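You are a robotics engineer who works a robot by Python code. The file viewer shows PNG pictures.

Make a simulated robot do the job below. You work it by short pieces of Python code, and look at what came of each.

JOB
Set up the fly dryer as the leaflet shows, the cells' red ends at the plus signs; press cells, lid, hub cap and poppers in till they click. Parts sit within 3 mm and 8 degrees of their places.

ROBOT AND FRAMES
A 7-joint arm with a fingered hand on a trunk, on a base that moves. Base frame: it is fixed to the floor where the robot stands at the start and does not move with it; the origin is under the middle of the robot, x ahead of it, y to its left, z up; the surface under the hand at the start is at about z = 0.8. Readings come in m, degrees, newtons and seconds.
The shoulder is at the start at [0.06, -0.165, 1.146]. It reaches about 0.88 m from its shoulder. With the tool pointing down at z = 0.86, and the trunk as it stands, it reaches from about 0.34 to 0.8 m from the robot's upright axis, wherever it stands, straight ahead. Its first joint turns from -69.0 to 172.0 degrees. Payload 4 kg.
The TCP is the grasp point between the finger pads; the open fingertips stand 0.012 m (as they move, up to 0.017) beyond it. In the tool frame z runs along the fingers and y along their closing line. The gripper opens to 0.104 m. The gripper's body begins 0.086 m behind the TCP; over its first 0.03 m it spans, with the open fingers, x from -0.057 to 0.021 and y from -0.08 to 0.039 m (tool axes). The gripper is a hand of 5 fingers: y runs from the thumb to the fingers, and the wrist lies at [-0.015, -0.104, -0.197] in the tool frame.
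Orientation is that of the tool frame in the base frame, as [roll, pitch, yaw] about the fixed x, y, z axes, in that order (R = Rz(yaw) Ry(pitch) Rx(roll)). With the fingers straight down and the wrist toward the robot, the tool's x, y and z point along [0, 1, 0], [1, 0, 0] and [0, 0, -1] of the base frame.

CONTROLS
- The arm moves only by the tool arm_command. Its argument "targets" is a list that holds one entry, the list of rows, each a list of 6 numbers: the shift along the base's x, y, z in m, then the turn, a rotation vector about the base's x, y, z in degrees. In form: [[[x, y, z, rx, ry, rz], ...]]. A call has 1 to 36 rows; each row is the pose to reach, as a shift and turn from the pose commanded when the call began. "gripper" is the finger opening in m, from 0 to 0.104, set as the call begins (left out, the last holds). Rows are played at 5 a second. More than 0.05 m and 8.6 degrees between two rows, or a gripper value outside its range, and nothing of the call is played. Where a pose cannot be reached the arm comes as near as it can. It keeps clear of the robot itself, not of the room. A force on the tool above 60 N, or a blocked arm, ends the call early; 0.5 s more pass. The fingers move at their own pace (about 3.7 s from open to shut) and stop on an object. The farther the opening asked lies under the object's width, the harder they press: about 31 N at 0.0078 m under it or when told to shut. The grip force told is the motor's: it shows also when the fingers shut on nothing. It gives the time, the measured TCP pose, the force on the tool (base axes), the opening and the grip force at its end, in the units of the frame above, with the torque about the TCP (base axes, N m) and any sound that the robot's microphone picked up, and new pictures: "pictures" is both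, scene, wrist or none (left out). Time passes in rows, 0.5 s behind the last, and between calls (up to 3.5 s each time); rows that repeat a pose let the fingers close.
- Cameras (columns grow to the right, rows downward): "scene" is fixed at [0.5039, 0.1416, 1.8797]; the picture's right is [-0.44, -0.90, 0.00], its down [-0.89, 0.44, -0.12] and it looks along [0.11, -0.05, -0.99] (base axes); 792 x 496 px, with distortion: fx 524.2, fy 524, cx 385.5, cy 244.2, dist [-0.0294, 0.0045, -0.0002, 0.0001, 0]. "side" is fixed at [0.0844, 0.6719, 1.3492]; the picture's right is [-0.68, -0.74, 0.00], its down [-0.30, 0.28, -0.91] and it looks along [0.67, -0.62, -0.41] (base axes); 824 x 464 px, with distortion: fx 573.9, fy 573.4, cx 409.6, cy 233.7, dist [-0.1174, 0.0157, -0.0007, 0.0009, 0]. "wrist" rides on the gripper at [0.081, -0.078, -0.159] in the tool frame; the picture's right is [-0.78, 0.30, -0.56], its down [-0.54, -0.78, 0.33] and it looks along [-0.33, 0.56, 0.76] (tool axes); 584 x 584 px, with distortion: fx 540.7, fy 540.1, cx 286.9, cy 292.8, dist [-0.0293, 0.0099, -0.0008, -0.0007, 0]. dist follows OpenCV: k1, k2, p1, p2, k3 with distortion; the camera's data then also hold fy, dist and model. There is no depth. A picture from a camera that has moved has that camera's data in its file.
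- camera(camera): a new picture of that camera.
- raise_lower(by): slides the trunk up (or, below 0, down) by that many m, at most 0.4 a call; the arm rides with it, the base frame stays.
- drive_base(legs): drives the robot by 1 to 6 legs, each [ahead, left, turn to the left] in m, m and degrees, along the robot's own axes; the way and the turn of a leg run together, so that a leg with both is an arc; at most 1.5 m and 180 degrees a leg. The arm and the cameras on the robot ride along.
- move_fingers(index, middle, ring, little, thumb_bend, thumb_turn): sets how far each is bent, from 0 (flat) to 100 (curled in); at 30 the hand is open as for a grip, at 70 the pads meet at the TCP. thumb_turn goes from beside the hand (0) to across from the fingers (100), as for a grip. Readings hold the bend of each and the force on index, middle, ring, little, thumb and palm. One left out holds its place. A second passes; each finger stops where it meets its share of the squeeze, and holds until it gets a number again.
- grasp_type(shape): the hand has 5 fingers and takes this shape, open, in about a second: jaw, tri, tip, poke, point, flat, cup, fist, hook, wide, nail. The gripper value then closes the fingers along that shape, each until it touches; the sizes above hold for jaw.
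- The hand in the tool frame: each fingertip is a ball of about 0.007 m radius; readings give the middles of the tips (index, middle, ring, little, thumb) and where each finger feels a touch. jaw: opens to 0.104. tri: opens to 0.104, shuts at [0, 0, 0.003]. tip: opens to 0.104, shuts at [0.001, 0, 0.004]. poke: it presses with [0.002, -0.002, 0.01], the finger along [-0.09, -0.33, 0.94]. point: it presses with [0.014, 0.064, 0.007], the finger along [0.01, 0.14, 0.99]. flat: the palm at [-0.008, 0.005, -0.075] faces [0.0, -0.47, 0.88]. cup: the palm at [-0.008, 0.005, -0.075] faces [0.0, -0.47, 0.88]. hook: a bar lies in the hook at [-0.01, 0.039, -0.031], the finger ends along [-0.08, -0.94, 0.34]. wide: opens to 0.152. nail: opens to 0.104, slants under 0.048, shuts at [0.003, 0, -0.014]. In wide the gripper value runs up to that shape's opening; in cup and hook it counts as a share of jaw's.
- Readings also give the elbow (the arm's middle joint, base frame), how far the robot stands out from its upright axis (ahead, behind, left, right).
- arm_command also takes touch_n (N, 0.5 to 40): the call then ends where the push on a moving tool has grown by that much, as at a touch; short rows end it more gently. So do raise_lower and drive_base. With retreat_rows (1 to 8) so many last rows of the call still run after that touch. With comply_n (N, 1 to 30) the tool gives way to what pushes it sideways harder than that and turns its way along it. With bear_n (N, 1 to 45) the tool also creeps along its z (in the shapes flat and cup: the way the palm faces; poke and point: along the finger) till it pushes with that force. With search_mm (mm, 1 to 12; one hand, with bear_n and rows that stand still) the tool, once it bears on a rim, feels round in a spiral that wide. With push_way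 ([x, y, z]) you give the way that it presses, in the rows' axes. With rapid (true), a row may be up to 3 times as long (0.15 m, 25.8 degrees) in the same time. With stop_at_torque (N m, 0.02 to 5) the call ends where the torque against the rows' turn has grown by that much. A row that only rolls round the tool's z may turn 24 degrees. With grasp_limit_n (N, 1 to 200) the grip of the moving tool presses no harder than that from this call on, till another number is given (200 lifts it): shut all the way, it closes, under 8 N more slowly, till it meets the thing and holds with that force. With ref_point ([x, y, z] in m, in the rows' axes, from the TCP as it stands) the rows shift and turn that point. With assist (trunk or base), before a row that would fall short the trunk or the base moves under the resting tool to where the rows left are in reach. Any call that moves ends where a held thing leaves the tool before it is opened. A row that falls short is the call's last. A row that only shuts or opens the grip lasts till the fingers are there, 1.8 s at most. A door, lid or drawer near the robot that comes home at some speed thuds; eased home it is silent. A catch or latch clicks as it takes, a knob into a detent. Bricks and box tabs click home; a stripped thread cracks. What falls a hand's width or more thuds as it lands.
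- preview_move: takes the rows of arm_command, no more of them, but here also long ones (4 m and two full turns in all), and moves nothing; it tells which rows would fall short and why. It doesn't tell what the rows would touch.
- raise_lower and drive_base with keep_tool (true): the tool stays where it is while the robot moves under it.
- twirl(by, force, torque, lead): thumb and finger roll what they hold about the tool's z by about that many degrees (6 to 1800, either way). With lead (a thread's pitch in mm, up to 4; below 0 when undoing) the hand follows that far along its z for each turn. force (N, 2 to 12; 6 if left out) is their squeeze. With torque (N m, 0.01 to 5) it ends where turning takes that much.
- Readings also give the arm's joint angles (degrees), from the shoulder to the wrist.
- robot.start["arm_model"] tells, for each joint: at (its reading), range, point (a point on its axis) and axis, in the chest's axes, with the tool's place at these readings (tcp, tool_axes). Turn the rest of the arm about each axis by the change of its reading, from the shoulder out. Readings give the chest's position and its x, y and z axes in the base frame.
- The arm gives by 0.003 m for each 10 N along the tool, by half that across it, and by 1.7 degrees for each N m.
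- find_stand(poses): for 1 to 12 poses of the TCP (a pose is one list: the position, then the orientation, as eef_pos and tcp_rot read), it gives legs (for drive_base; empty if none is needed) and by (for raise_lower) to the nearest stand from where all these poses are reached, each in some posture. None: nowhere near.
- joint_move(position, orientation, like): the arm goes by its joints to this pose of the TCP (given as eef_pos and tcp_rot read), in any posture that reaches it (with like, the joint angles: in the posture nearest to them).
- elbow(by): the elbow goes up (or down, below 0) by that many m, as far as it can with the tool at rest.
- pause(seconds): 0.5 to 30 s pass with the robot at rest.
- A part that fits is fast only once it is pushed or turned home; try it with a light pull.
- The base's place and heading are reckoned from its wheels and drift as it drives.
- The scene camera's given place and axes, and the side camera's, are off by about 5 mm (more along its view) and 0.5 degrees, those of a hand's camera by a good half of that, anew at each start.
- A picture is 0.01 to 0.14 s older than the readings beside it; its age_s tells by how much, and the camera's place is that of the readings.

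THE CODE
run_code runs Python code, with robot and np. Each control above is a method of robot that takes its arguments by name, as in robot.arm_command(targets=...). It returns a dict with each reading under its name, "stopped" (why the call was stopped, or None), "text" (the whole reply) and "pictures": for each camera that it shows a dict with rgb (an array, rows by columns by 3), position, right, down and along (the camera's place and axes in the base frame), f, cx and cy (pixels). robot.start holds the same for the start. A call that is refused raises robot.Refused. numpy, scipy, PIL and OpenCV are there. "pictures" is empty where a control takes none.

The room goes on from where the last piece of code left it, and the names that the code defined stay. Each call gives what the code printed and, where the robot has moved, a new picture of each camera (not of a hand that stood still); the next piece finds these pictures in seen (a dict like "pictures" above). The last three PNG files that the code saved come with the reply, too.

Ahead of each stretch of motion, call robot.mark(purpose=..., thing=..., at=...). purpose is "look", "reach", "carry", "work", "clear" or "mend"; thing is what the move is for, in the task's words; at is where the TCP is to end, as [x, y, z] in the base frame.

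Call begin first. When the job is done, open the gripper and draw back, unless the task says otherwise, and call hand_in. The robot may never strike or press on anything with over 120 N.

Request:
begin()

```text
The code runs in /workdir/runs/start0.
t: 0.0
eef_pos: [0.5185, -0.3051, 1.0928]
tcp_rot: [-179.9, -0.1, 90.1]
contact_force: [0.9, 0.1, -0.8]
torque: [0.02, 0.01, 0.0]
finger_gap: 0.1039
grasp_force: 0.0
shape: jaw
bend: [30.0, 30.0, 30.0, 30.0, 30.0, 97.0]
finger forces: [0.0, 0.0, 0.1, 0.1, 0.0, 0.1]
fingertips: [[0.0057, 0.0584, 0.0024], [-0.0108, 0.0599, 0.0046], [-0.0277, 0.0588, -0.0001], [-0.0432, 0.0571, -0.0191], [-0.0008, -0.0588, 0.0017]]
joint angles: [66.0, 65.3, -32.1, 110.5, -110.5, 96.8, -148.1]
elbow: [0.2069, -0.4675, 1.0987]
trunk travel left (down, up): [-0.641, 0.269]
robot x, y, heading: [-0.0001, 0.0058, -0.1]
stands out: [0.594, 0.24, 0.24, 0.552]
chest position: [0.0024, -0.0031, 1.1456]
chest axes: [[1.0, 0.0, -0.0021], [0.0, 1.0, 0.0035], [0.0021, -0.0035, 1.0]]
at 0 s; pictures: scene, wrist, side
```

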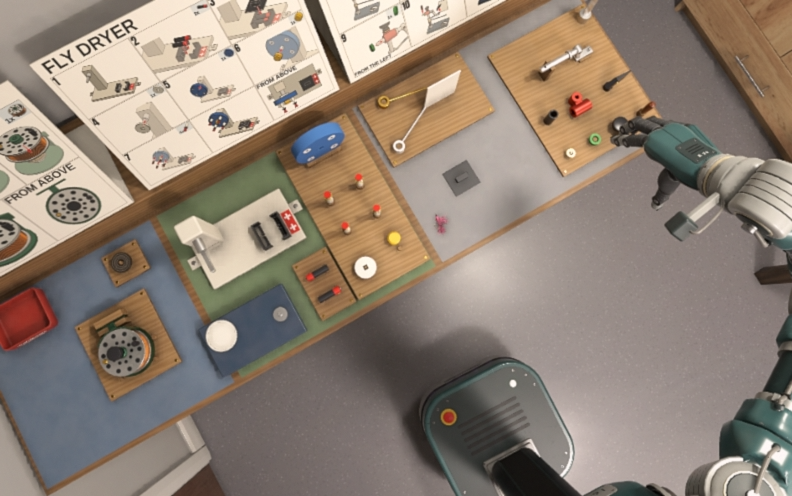

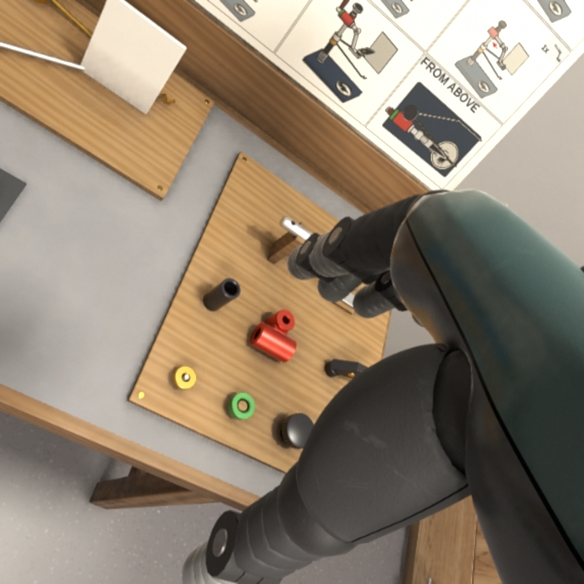

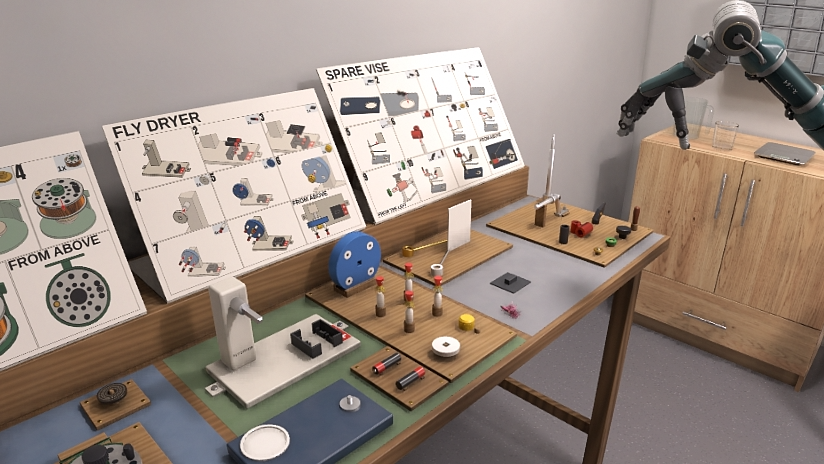

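```python
from PIL import Image
import cv2
st=robot.start
print(st.keys())
P=st['pictures']
for k,v in P.items():
    print(k,{a:b for a,b in v.items() if a!='rgb'})
def crop(img,box,s,name):
    im=Image.fromarray(img).crop(box)
    im=im.resize((im.width*s,im.height*s),Image.BICUBIC); im.save(name)
crop(P['scene']['rgb'],(20,0,350,200),4,'a.png')
crop(P['side']['rgb'],(95,80,375,310),5,'b.png')
crop(P['scene']['rgb'],(150,100,500,390),4,'c.png')
print(st['arm_model'])
```

```text
dict_keys(['stopped', 'text', 't', 'eef_pos', 'tcp_rot', 'contact_force', 'torque', 'finger_gap', 'grasp_force', 'shape', 'bend', 'finger forces', 'fingertips', 'joint angles', 'elbow', 'trunk travel left (down, up)', 'robot x, y, heading', 'stands out', 'chest position', 'chest axes', 'pictures', 'arm_model'])
scene {'position': array([0.5039, 0.1416, 1.8797]), 'right': array([-0.4441, -0.896 ,  0.    ]), 'down': array([-0.8892,  0.4408, -0.1229]), 'along': array([ 0.1101, -0.0546, -0.9924]), 'f': 524.2, 'cx': 385.5, 'cy': 244.2, 'fy': 524.0, 'dist': array([-0.0294,  0.0045, -0.0002,  0.0001,  0.    ]), 'model': 'radial', 'age_s': 0.074}
wrist {'position': array([ 0.4388, -0.2237,  1.254 ]), 'right': array([ 0.2962, -0.7764,  0.5562]), 'down': array([-0.7776, -0.5342, -0.3316]), 'along': array([ 0.5546, -0.3343, -0.762 ]), 'f': 540.7, 'cx': 286.9, 'cy': 292.8, 'fy': 540.1, 'dist': array([-0.0293,  0.0099, -0.0008, -0.0007,  0.    ]), 'model': 'radial', 'age_s': 0.086}
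side {'position': array([0.0844, 0.6719, 1.3492]), 'right': array([-0.6772, -0.7358,  0.    ]), 'down': array([-0.3041,  0.2799, -0.9106]), 'along': array([ 0.67  , -0.6167, -0.4134]), 'f': 573.9, 'cx': 409.6, 'cy': 233.7, 'fy': 573.4, 'dist': array([-0.1174,  0.0157, -0.0007,  0.0009,  0.    ]), 'model': 'radial', 'age_s': 0.08}
{'at': [66.02, 65.28, -32.08, 110.52, -110.55, 96.79, -148.09], 'range': [[-66.0, 170.0], [-23.0, 147.0], [-147.0, 147.0], [2.0, 144.0], [-164.0, 164.0], [-115.0, 115.0], [-172.0, 172.0]], 'point': [[0.0576, -0.091, 0.0004], [0.0576, -0.161, 0.0006], [0.0966, -0.2537, -0.0163], [0.2034, -0.4655, -0.0443], [0.2775, -0.4268, 0.0182], [0.4081, -0.3118, 0.1488], [0.4413, -0.3121, 0.105]], 'axis': [[0.0, -1.0, 0.0035], [-0.4045, -0.0032, -0.9145], [0.3825, -0.9089, -0.166], [-0.489, -0.3516, 0.7983], [0.6001, 0.5286, 0.6004], [-0.4211, 0.8469, -0.3246], [0.6044, -0.0048, -0.7967]], 'slides': [False, False, False, False, False, False, False], 'tcp': [0.5131, -0.298, -0.0482], 'tool_axes': [[0.0, 1.0, -0.0061], [1.0, 0.0, 0.0032], [0.0032, -0.0061, -1.0]]}
at 0 s; pictures: a.png, b.png, c.png
```

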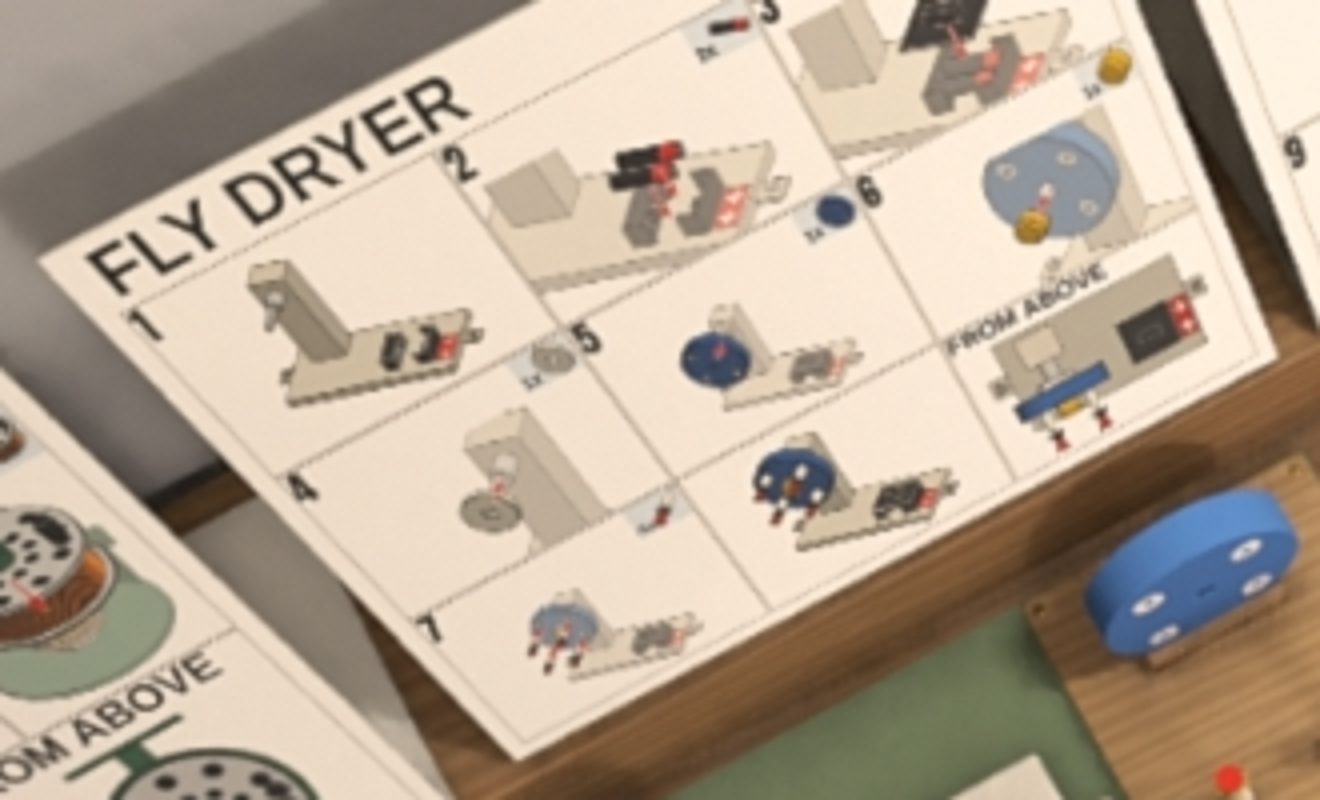

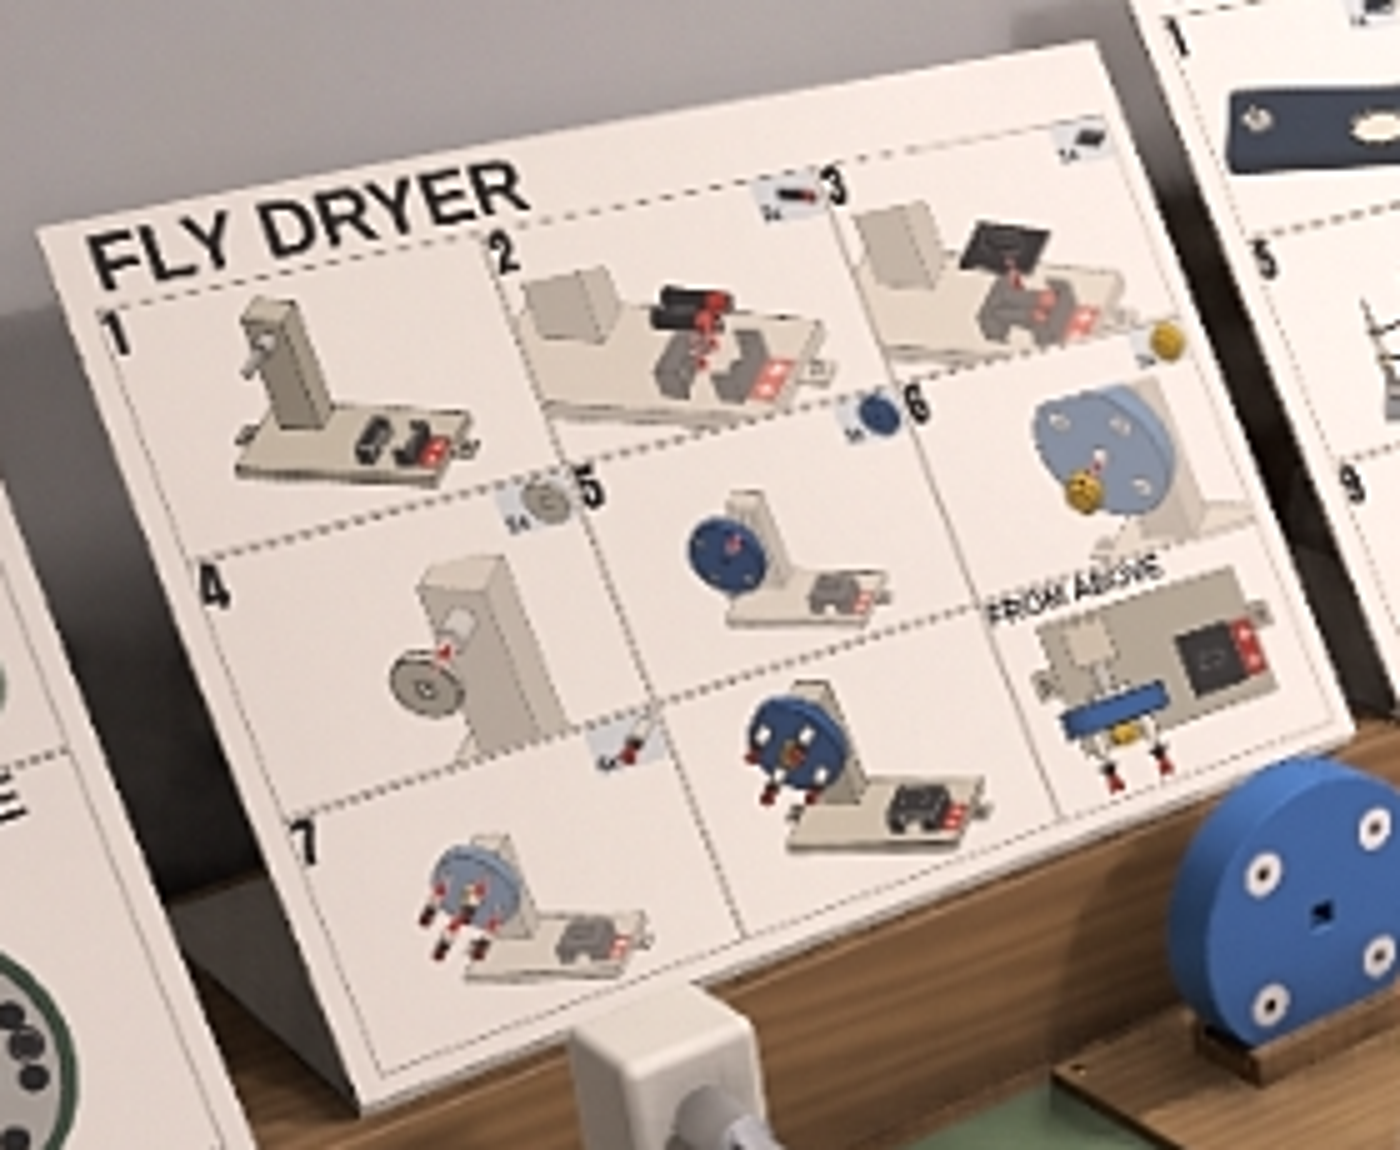

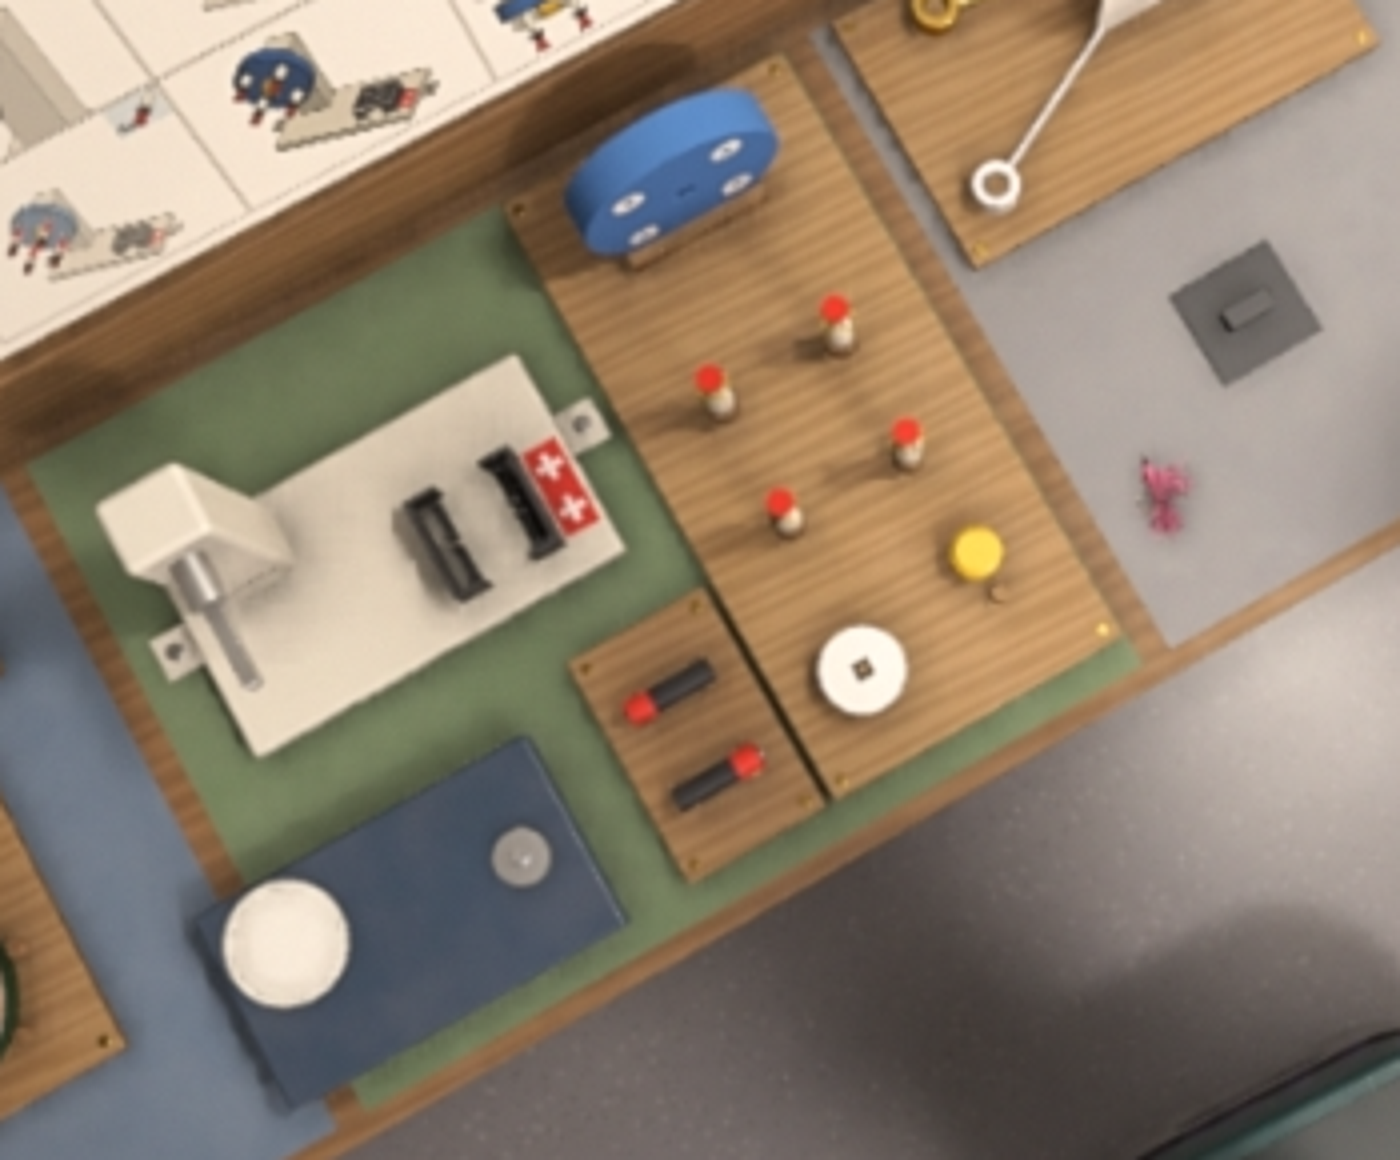

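```python
def avg(cam,n=12):
    ims=[]
    for i in range(n):
        r=robot.camera(camera=cam); p=r['pictures'][cam]; ims.append(p['rgb'].astype(float))
    p=dict(p); p['rgbf']=np.mean(ims,0); p['rgb']=np.clip(p['rgbf']+.5,0,255).astype(np.uint8); return p
r=robot.camera(camera='scene'); print(r['text'])
S0=avg('scene'); D0=avg('side')
print(robot.camera(camera='scene')['text'])
from PIL import ImageDraw
def zoom(p,box,s,name,grid=10,pts=None,gamma=1.0,ret=False):
    img=p['rgb'] if isinstance(p,dict) else p
    if gamma!=1: img=(255*(img/255.)**gamma).astype(np.uint8)
    box=[int(b) for b in box]
    im=Image.fromarray(img).crop(box)
    im=im.resize((im.width*s,im.height*s),Image.LANCZOS)
    d=ImageDraw.Draw(im)
    if grid:
        for u in range(-(-box[0]//grid)*grid,box[2],grid):
            x=(u-box[0]+.5)*s; d.line([(x,0),(x,8)],fill=(0,255,255)); d.text((x+2,8),str(u),fill=(0,255,255))
            for v in range(-(-box[1]//grid)*grid,box[3],grid):
                y=(v-box[1]+.5)*s; d.ellipse([x-1,y-1,x+1,y+1],fill=(0,255,255))
        for v in range(-(-box[1]//grid)*grid,box[3],grid):
            y=(v-box[1]+.5)*s; d.line([(0,y),(8,y)],fill=(0,255,255)); d.text((10,y-5),str(v),fill=(0,255,255))
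    if pts is not None:
        for (u,v) in pts:
            x=(u-box[0]+.5)*s;y=(v-box[1]+.5)*s; d.ellipse([x-1.5,y-1.5,x+1.5,y+1.5],fill=(0,255,0))
    if ret: return im
    im.save(name)
zoom(D0,(195,265,375,415),8,'a.png')
zoom(D0,(320,220,540,415),7,'b.png')
zoom(S0,(165,180,315,300),9,'c.png')
```

```text
taken
taken
at 0 s; pictures: a.png, b.png, c.png
```

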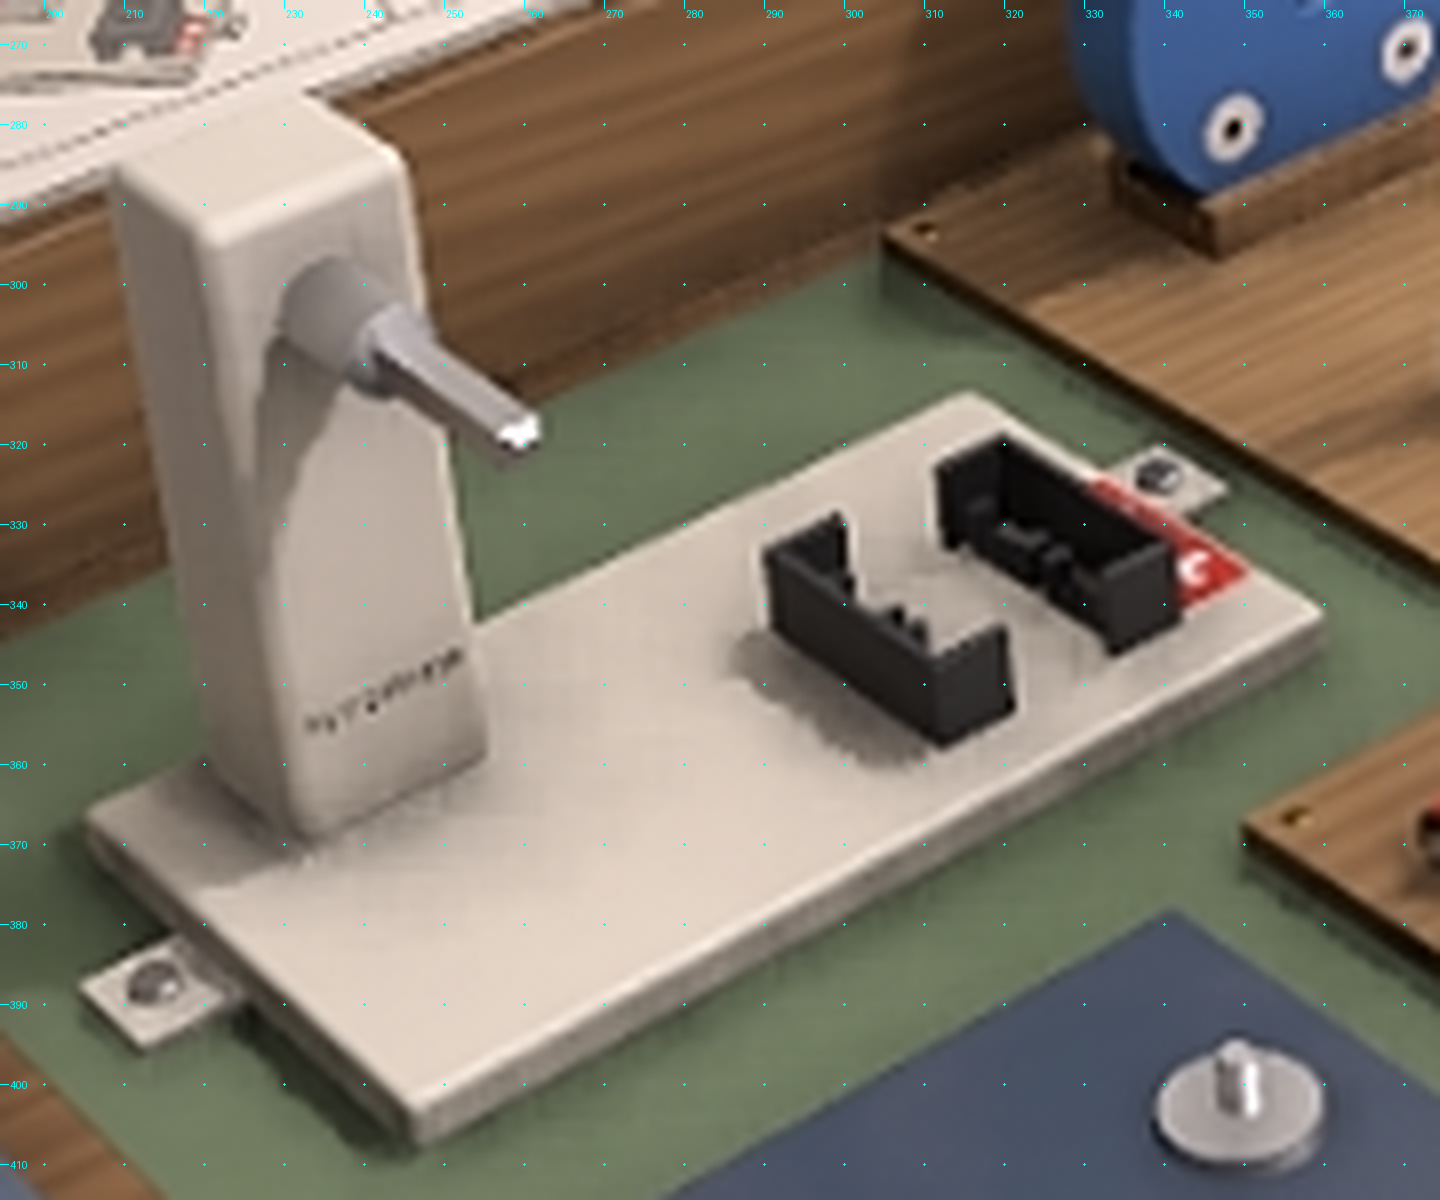

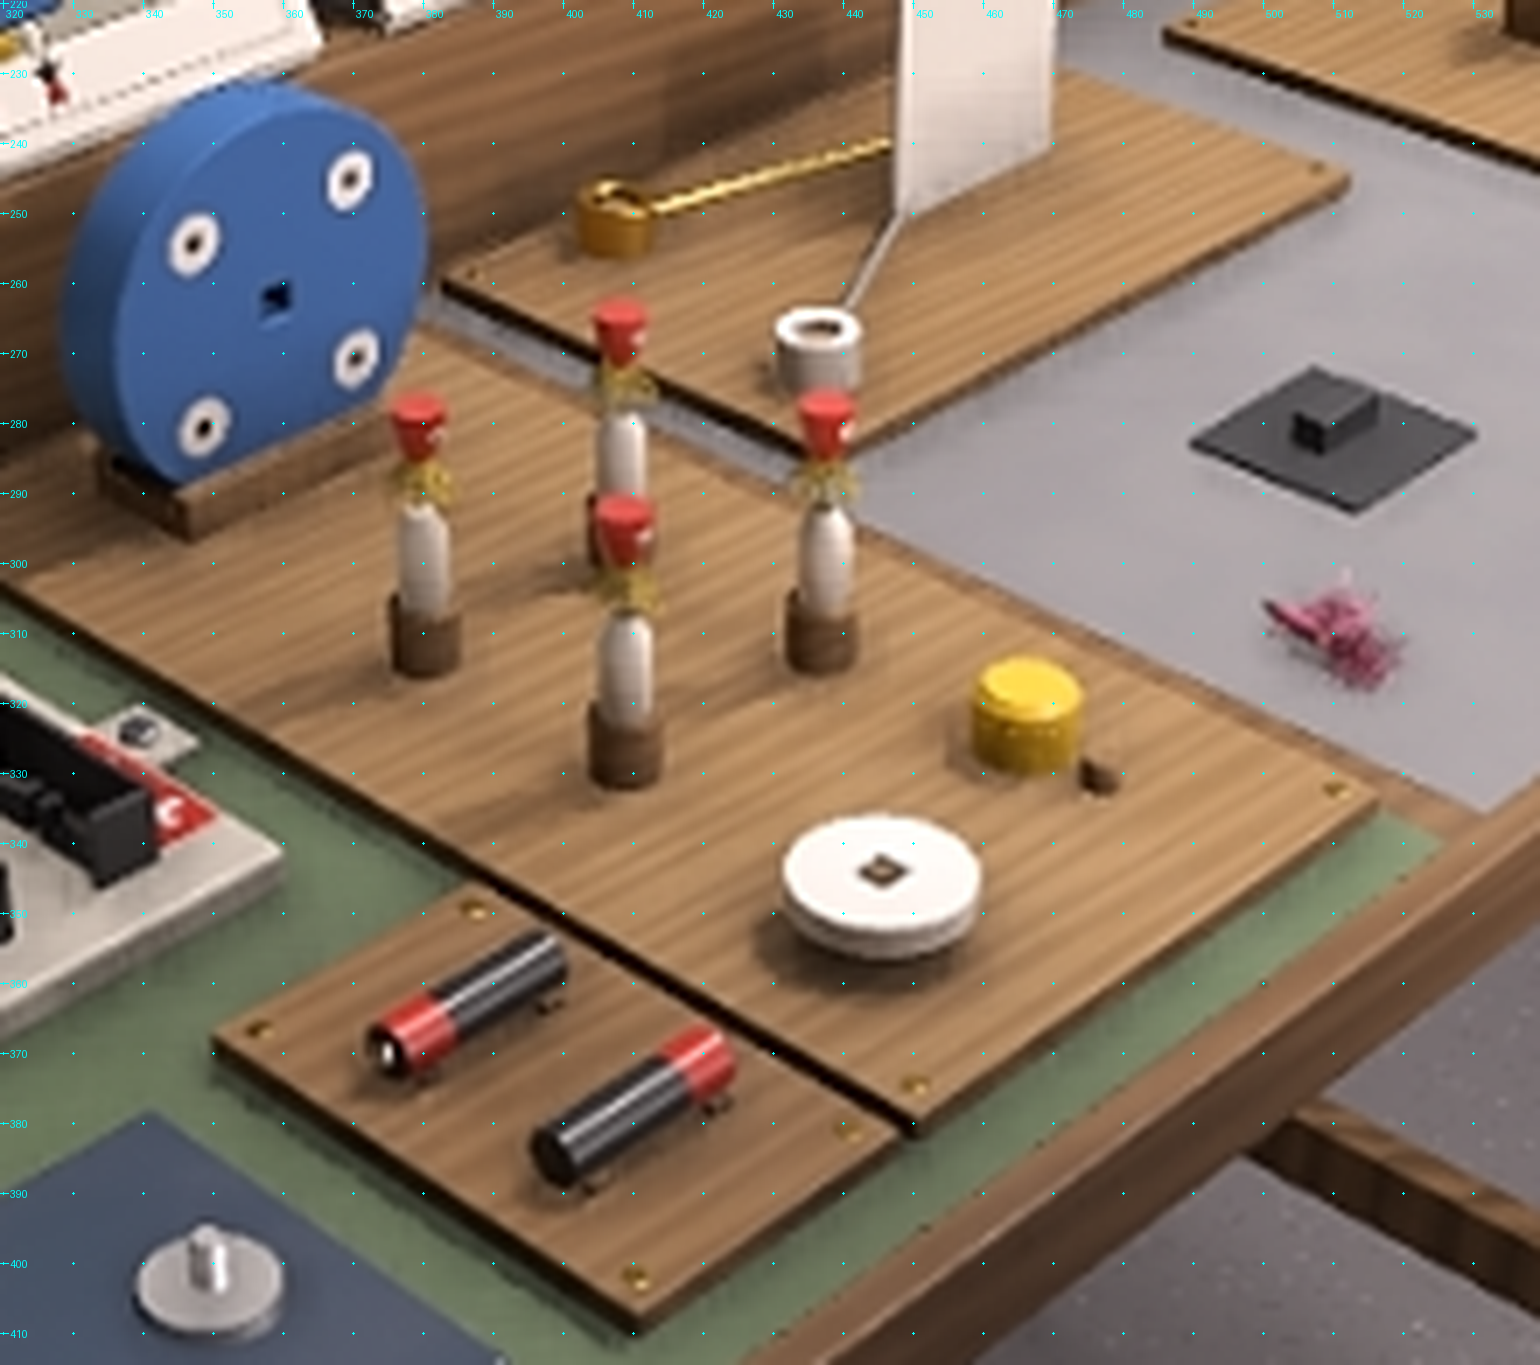

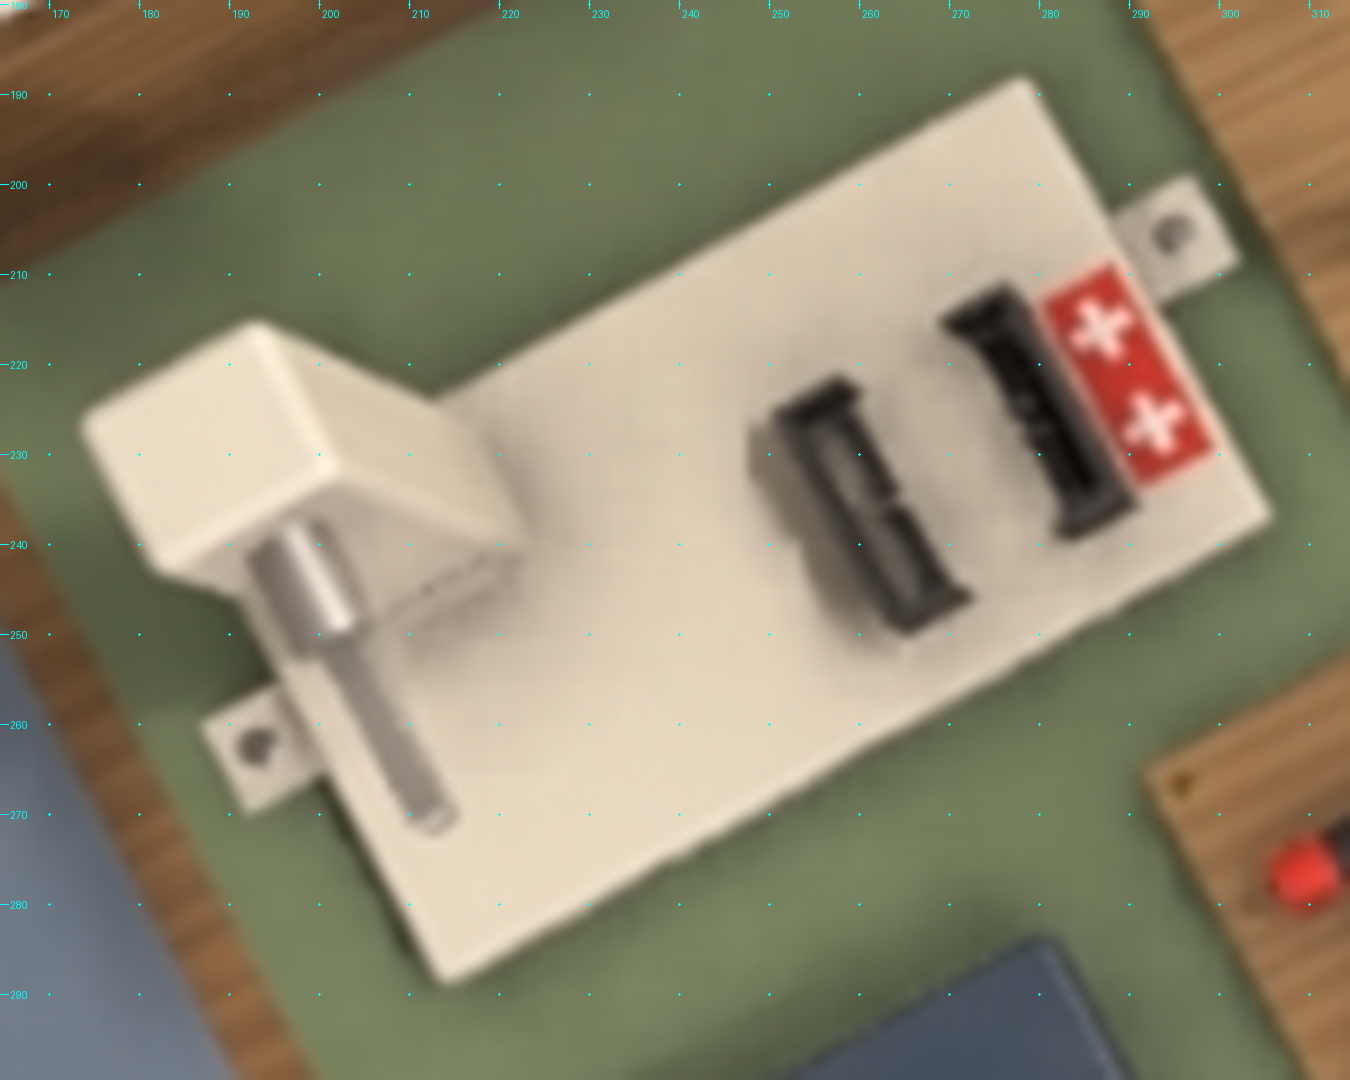

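```python
zoom(S0,(270,105,420,245),9,'a.png')
zoom(S0,(285,205,440,330),9,'b.png')
zoom(S0,(350,40,510,240),7,'c.png')
```

```text
at 0 s; pictures: a.png, b.png, c.png
```

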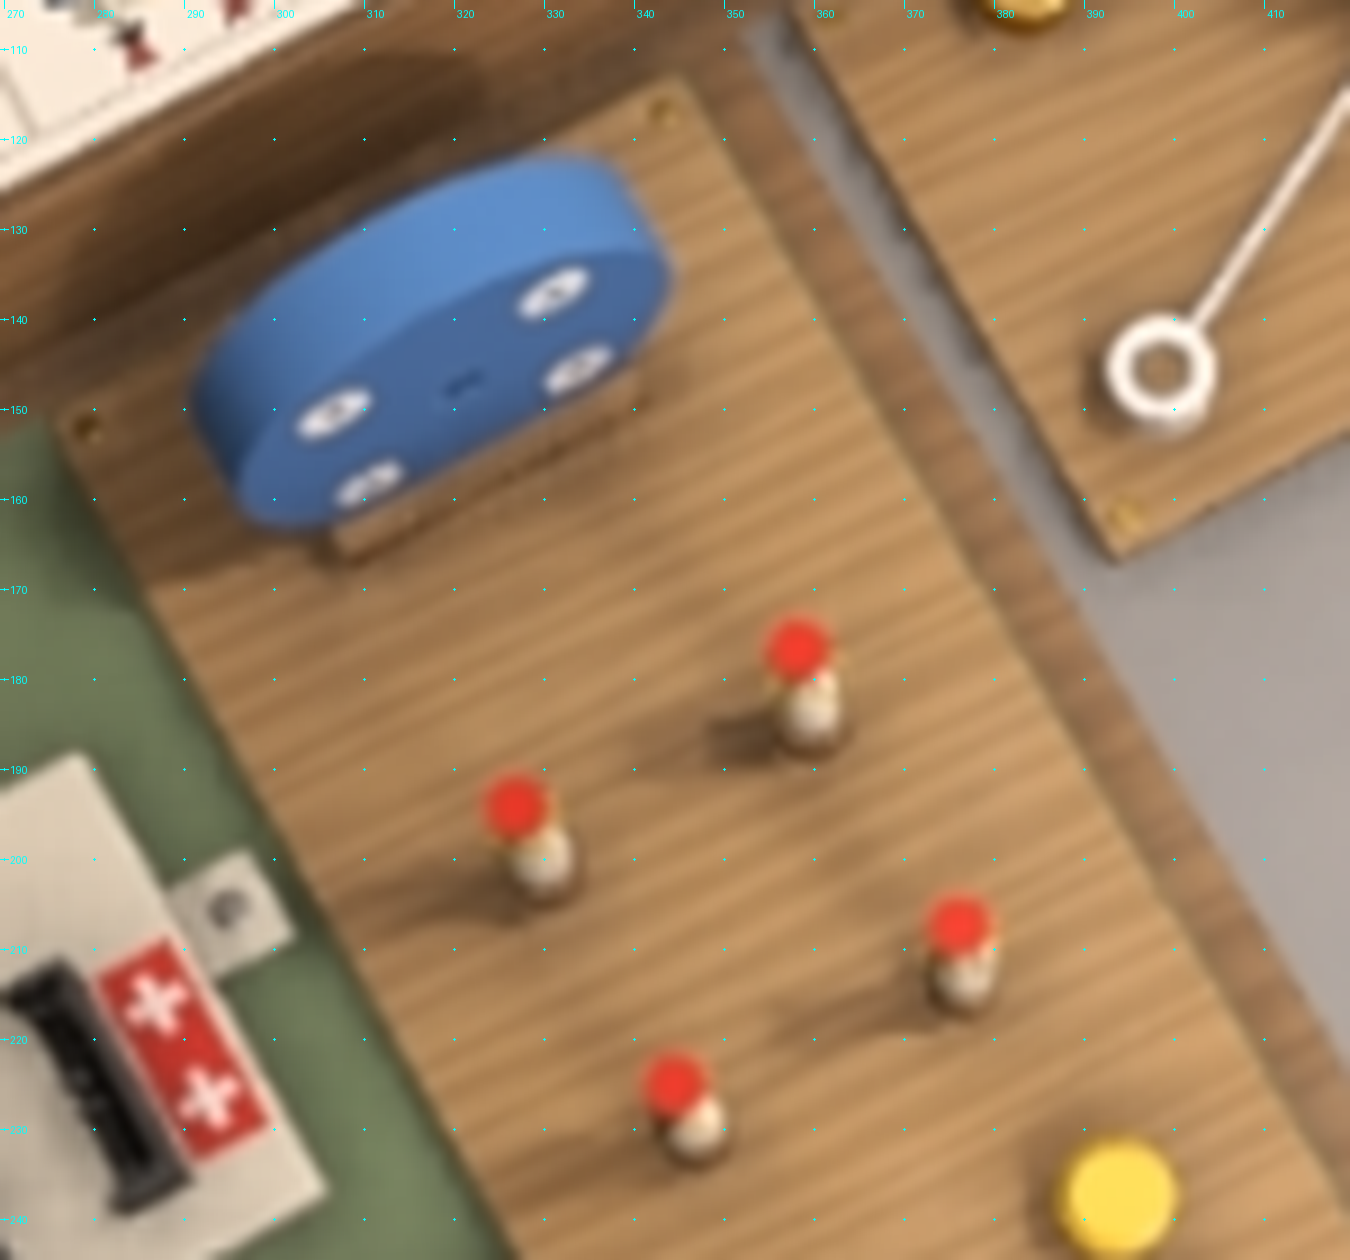

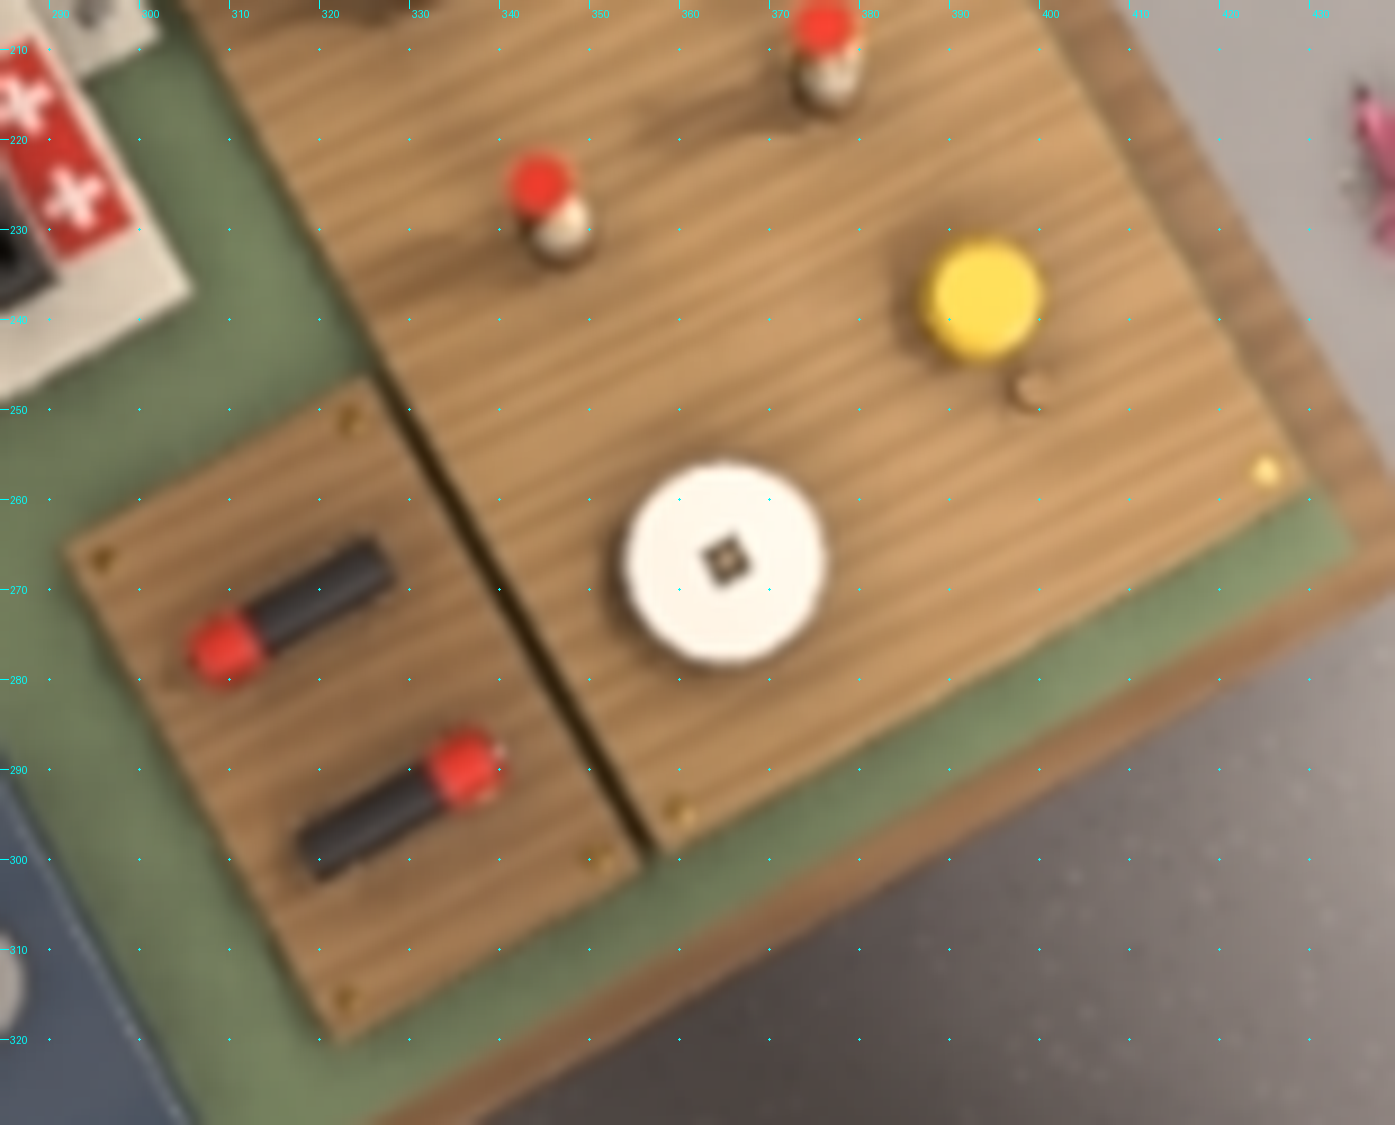

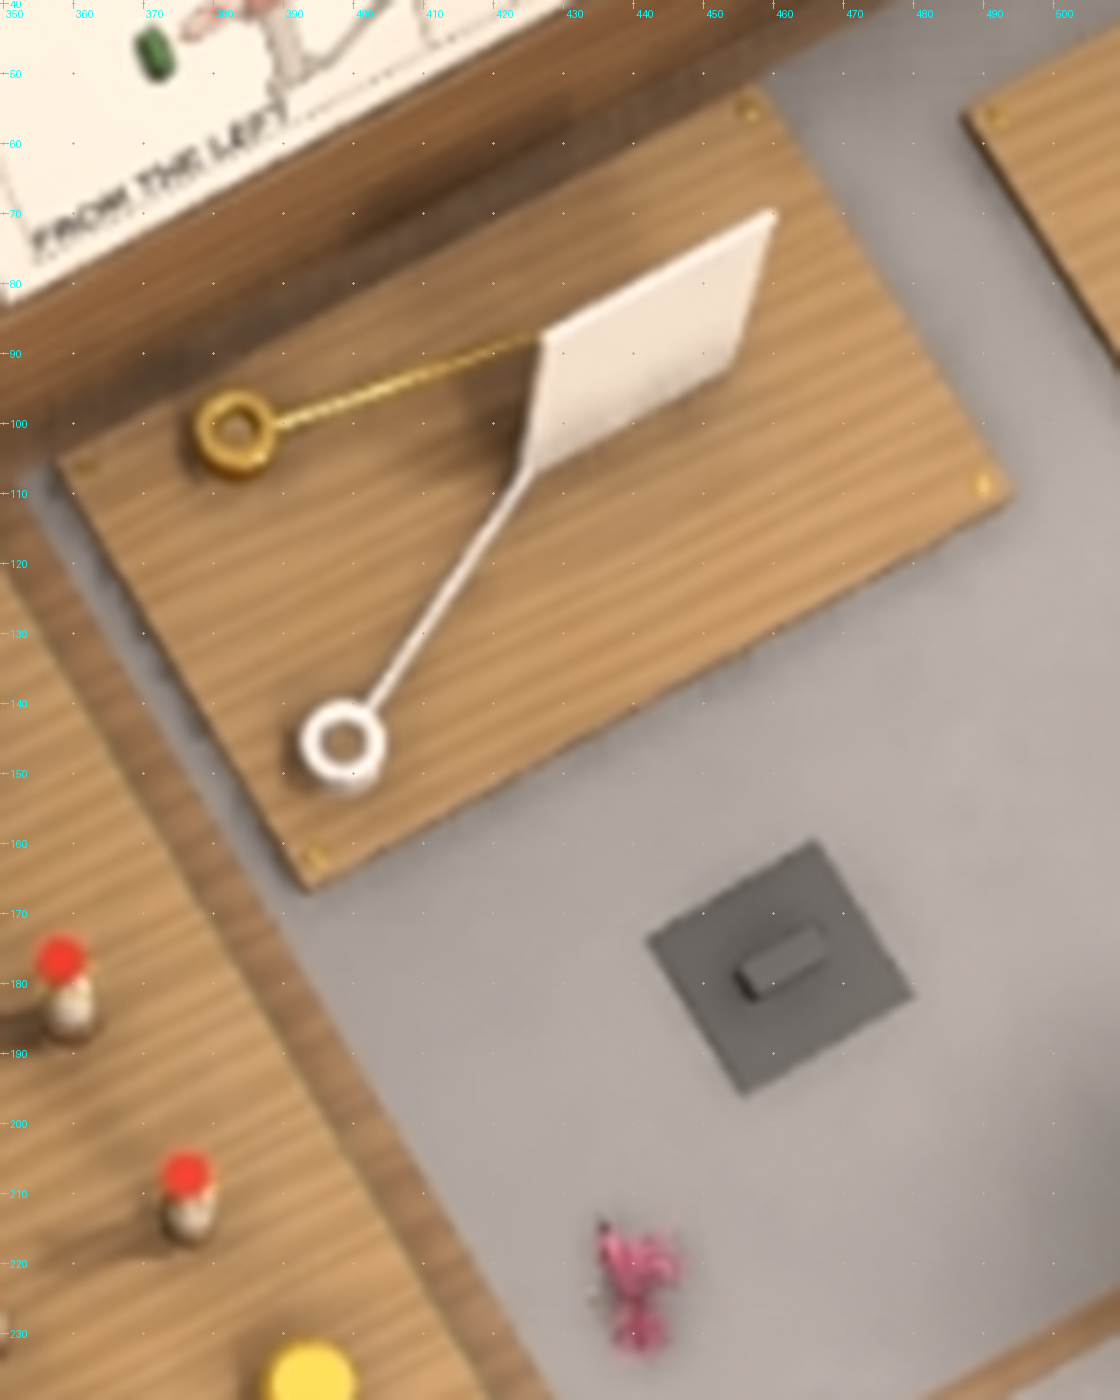

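```python
from scipy.spatial.transform import Rotation as Rot
from scipy.optimize import least_squares
np.set_printoptions(precision=4,suppress=True,linewidth=160)
def camR(p):
    M=np.array([p['right'],p['down'],p['along']]).T
    U,_,Vt=np.linalg.svd(M); return U@Vt
def K(p): return np.array([[p['f'],0,p['cx']],[0,p['fy'],p['cy']],[0,0,1.]])
def proj(p,X):
    X=np.atleast_2d(np.array(X,float)); Y=(X-p['position'])@camR(p)
    x=Y[:,0]/Y[:,2]; y=Y[:,1]/Y[:,2]; k1,k2,p1,p2,k3=p['dist']; r2=x*x+y*y
    c=1+k1*r2+k2*r2*r2
    xd=x*c+2*p1*x*y+p2*(r2+2*x*x); yd=y*c+p1*(r2+2*y*y)+2*p2*x*y
    return np.c_[p['f']*xd+p['cx'],p['fy']*yd+p['cy']]
def ray(p,uv):
    n=cv2.undistortPoints(np.array([[uv]],float),K(p),np.array(p['dist'],float))[0,0]
    d=camR(p)@np.array([n[0],n[1],1]); return d/np.linalg.norm(d)
def onplane(p,uv,val,ax=2):
    d=ray(p,uv); o=np.array(p['position']); return o+d*(val-o[ax])/d[ax]
def tri(obs):
    A=np.zeros((3,3));b=np.zeros(3)
    for p,uv in obs:
        d=ray(p,uv);M=np.eye(3)-np.outer(d,d);A+=M;b+=M@p['position']
    X=np.linalg.solve(A,b); return X,[np.round(proj(p,X)[0]-uv,1) for p,uv in obs]
def Z(box,s): return lambda x,y:(box[0]+x/s-.5,box[1]+y/s-.5)
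sc=Z((165,180),9); da=Z((195,265),8); db=Z((320,220),7); sa=Z((270,105),9); sb=Z((285,205),9); s3=Z((350,40),7)
OBS={
'bFR':{'S':sc(1024,75),'D':da(968,392)},'bNR':{'S':sc(1275,516),'D':da(1324,610)},'bNL':{'S':sc(446,988),'D':da(420,1110)},
'scrR':{'S':sc(1173,234),'D':da(1158,477)},'scrL':{'S':sc(257,746),'D':da(155,984)},
'shaft':{'S':sc(436,820),'D':da(520,438)},
'wTL':{'S':sa(334,413),'D':db(193,244)},'wTR':{'S':sa(553,293),'D':db(349,179)},'wBL':{'S':sa(369,484),'D':db(204,427)},'wBR':{'S':sa(578,369),'D':db(356,358)},
'pA':{'S':sa(516,806),'D':db(418,405)},'pB':{'S':sa(798,649),'D':db(621,309)},'pC':{'S':sa(675,1083),'D':db(624,506)},'pD':{'S':sa(959,926),'D':db(826,400)},
'cap':{'S':sb(986,295),'D':db(1027,684)},'disc':{'S':sb(725,562),'D':db(882,872)},
'k1':{'S':sb(1266,470),'D':db(1337,791)},'k2':{'S':sb(678,810),'D':db(916,1086)},
'c1':{'S':sb(349,419),'D':db(474,909)},'c2':{'S':sb(103,559),'D':db(259,1029)},'c3':{'S':sb(346,999),'D':db(637,1277)},'c4':{'S':sb(596,858),'D':db(848,1131)},
'k3':{'S':sa(87,428),'D':da(926,232)},
'lFL':{'S':s3(645,940),'D':db(1189,441)},'lFR':{'S':s3(815,838),'D':db(1316,366)},'lNR':{'S':s3(915,995),'D':db(1478,432)},'lNL':{'S':s3(745,1098),'D':db(1355,510)},
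'v1':{'S':s3(984,486),'D':db(1317,168)},'v2':{'S':s3(86,466),'D':db(474,274)},'v3':{'S':s3(996,116),'D':db(1190,24)},
'tNR':{'S':sc(338,468),'D':da(402,158)},'tFL':{'S':sc(80,420),'D':da(108,168)},
}
V={'S':S0,'D':D0}
for k,o in OBS.items():
    X,e=tri([(V[c],uv) for c,uv in o.items()]); print(k,X,e)
W0=avg('wrist',6)
zoom(W0,(0,60,400,460),3,'a.png',grid=20)
zoom(S0,(480,0,680,190),7,'b.png')
zoom(D0,(480,180,680,280),7,'c.png')
```

```text
bFR [0.8217 0.2249 0.8148] [array([3.3, 1. ]), array([-4. , -0.8])]
bNR [0.7037 0.2179 0.8151] [array([2.7, 0.9]), array([-3.6, -0.6])]
bNL [0.6891 0.4297 0.8173] [array([3.5, 0.7]), array([-5. , -1.1])]
scrR [0.7735 0.2101 0.8098] [array([3.5, 1.1]), array([-4.3, -0.8])]
scrL [0.7595 0.4472 0.8109] [array([3.8, 0.7]), array([-5.1, -1.2])]
shaft [0.7011 0.3868 0.9308] [array([3.5, 0.7]), array([-4.6, -1.1])]
wTL [0.8405 0.1378 0.8935] [array([3.6, 1.2]), array([-4. , -0.8])]
wTR [0.8436 0.084  0.8933] [array([3.6, 1.3]), array([-3.9, -0.7])]
wBL [0.8402 0.1377 0.8401] [array([3.5, 1.2]), array([-4. , -0.8])]
wBR [0.8436 0.0838 0.8397] [array([3.4, 1.3]), array([-3.9, -0.7])]
pA [0.7473 0.1404 0.885 ] [array([3.4, 1.2]), array([-4. , -0.7])]
pB [0.7512 0.0709 0.885 ] [array([3.4, 1.3]), array([-4. , -0.6])]
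pC [0.678  0.1364 0.8849] [array([3.2, 1.2]), array([-4. , -0.6])]
pD [0.6815 0.0673 0.8854] [array([3.1, 1.3]), array([-3.8, -0.5])]
cap [0.6207 0.0583 0.8292] [array([2.7, 1.2]), array([-3.6, -0.4])]
disc [0.5927 0.137  0.8276] [array([2.9, 1.3]), array([-4.1, -0.5])]
k1 [0.5581 0.0177 0.8107] [array([2.8, 1.4]), array([-3.9, -0.3])]
k2 [0.5485 0.1713 0.8121] [array([2.8, 1.2]), array([-4.2, -0.5])]
c1 [0.6612 0.1986 0.8117] [array([3.2, 1.2]), array([-4.4, -0.7])]
c2 [0.6573 0.2624 0.8132] [array([3.1, 1. ]), array([-4.4, -0.8])]
c3 [0.5436 0.2562 0.8132] [array([2.9, 1.2]), array([-4.5, -0.7])]
c4 [0.5473 0.1926 0.8125] [array([2.7, 1.2]), array([-4.1, -0.5])]
k3 [0.8911 0.1906 0.8117] [array([3.7, 1.1]), array([-4.1, -0.9])]
lFL [ 0.6987 -0.0938  0.8054] [array([3.1, 1.4]), array([-3.7, -0.3])]
lFR [ 0.7035 -0.1547  0.8048] [array([3.3, 1.6]), array([-3.9, -0.3])]
lNR [ 0.648  -0.1588  0.8039] [array([2.9, 1.5]), array([-3.6, -0.2])]
lNL [ 0.643  -0.0979  0.8053] [array([2.7, 1.3]), array([-3.4, -0.2])]
v1 [ 0.7782 -0.2496  0.8111] [array([2.9, 1.4]), array([-3.1, -0.2])]
v2 [ 0.9044 -0.009   0.8106] [array([3.5, 1.4]), array([-3.8, -0.7])]
v3 [ 0.8819 -0.31    0.8099] [array([3.2, 1.5]), array([-3.2, -0.3])]
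tNR [0.7699 0.3702 0.95  ] [array([3.9, 0.8]), array([-4.6, -1.2])]
tFL [0.8017 0.4124 0.9506] [array([4.1, 0.7]), array([-4.8, -1.4])]
at 0 s; pictures: a.png, b.png, c.png
```

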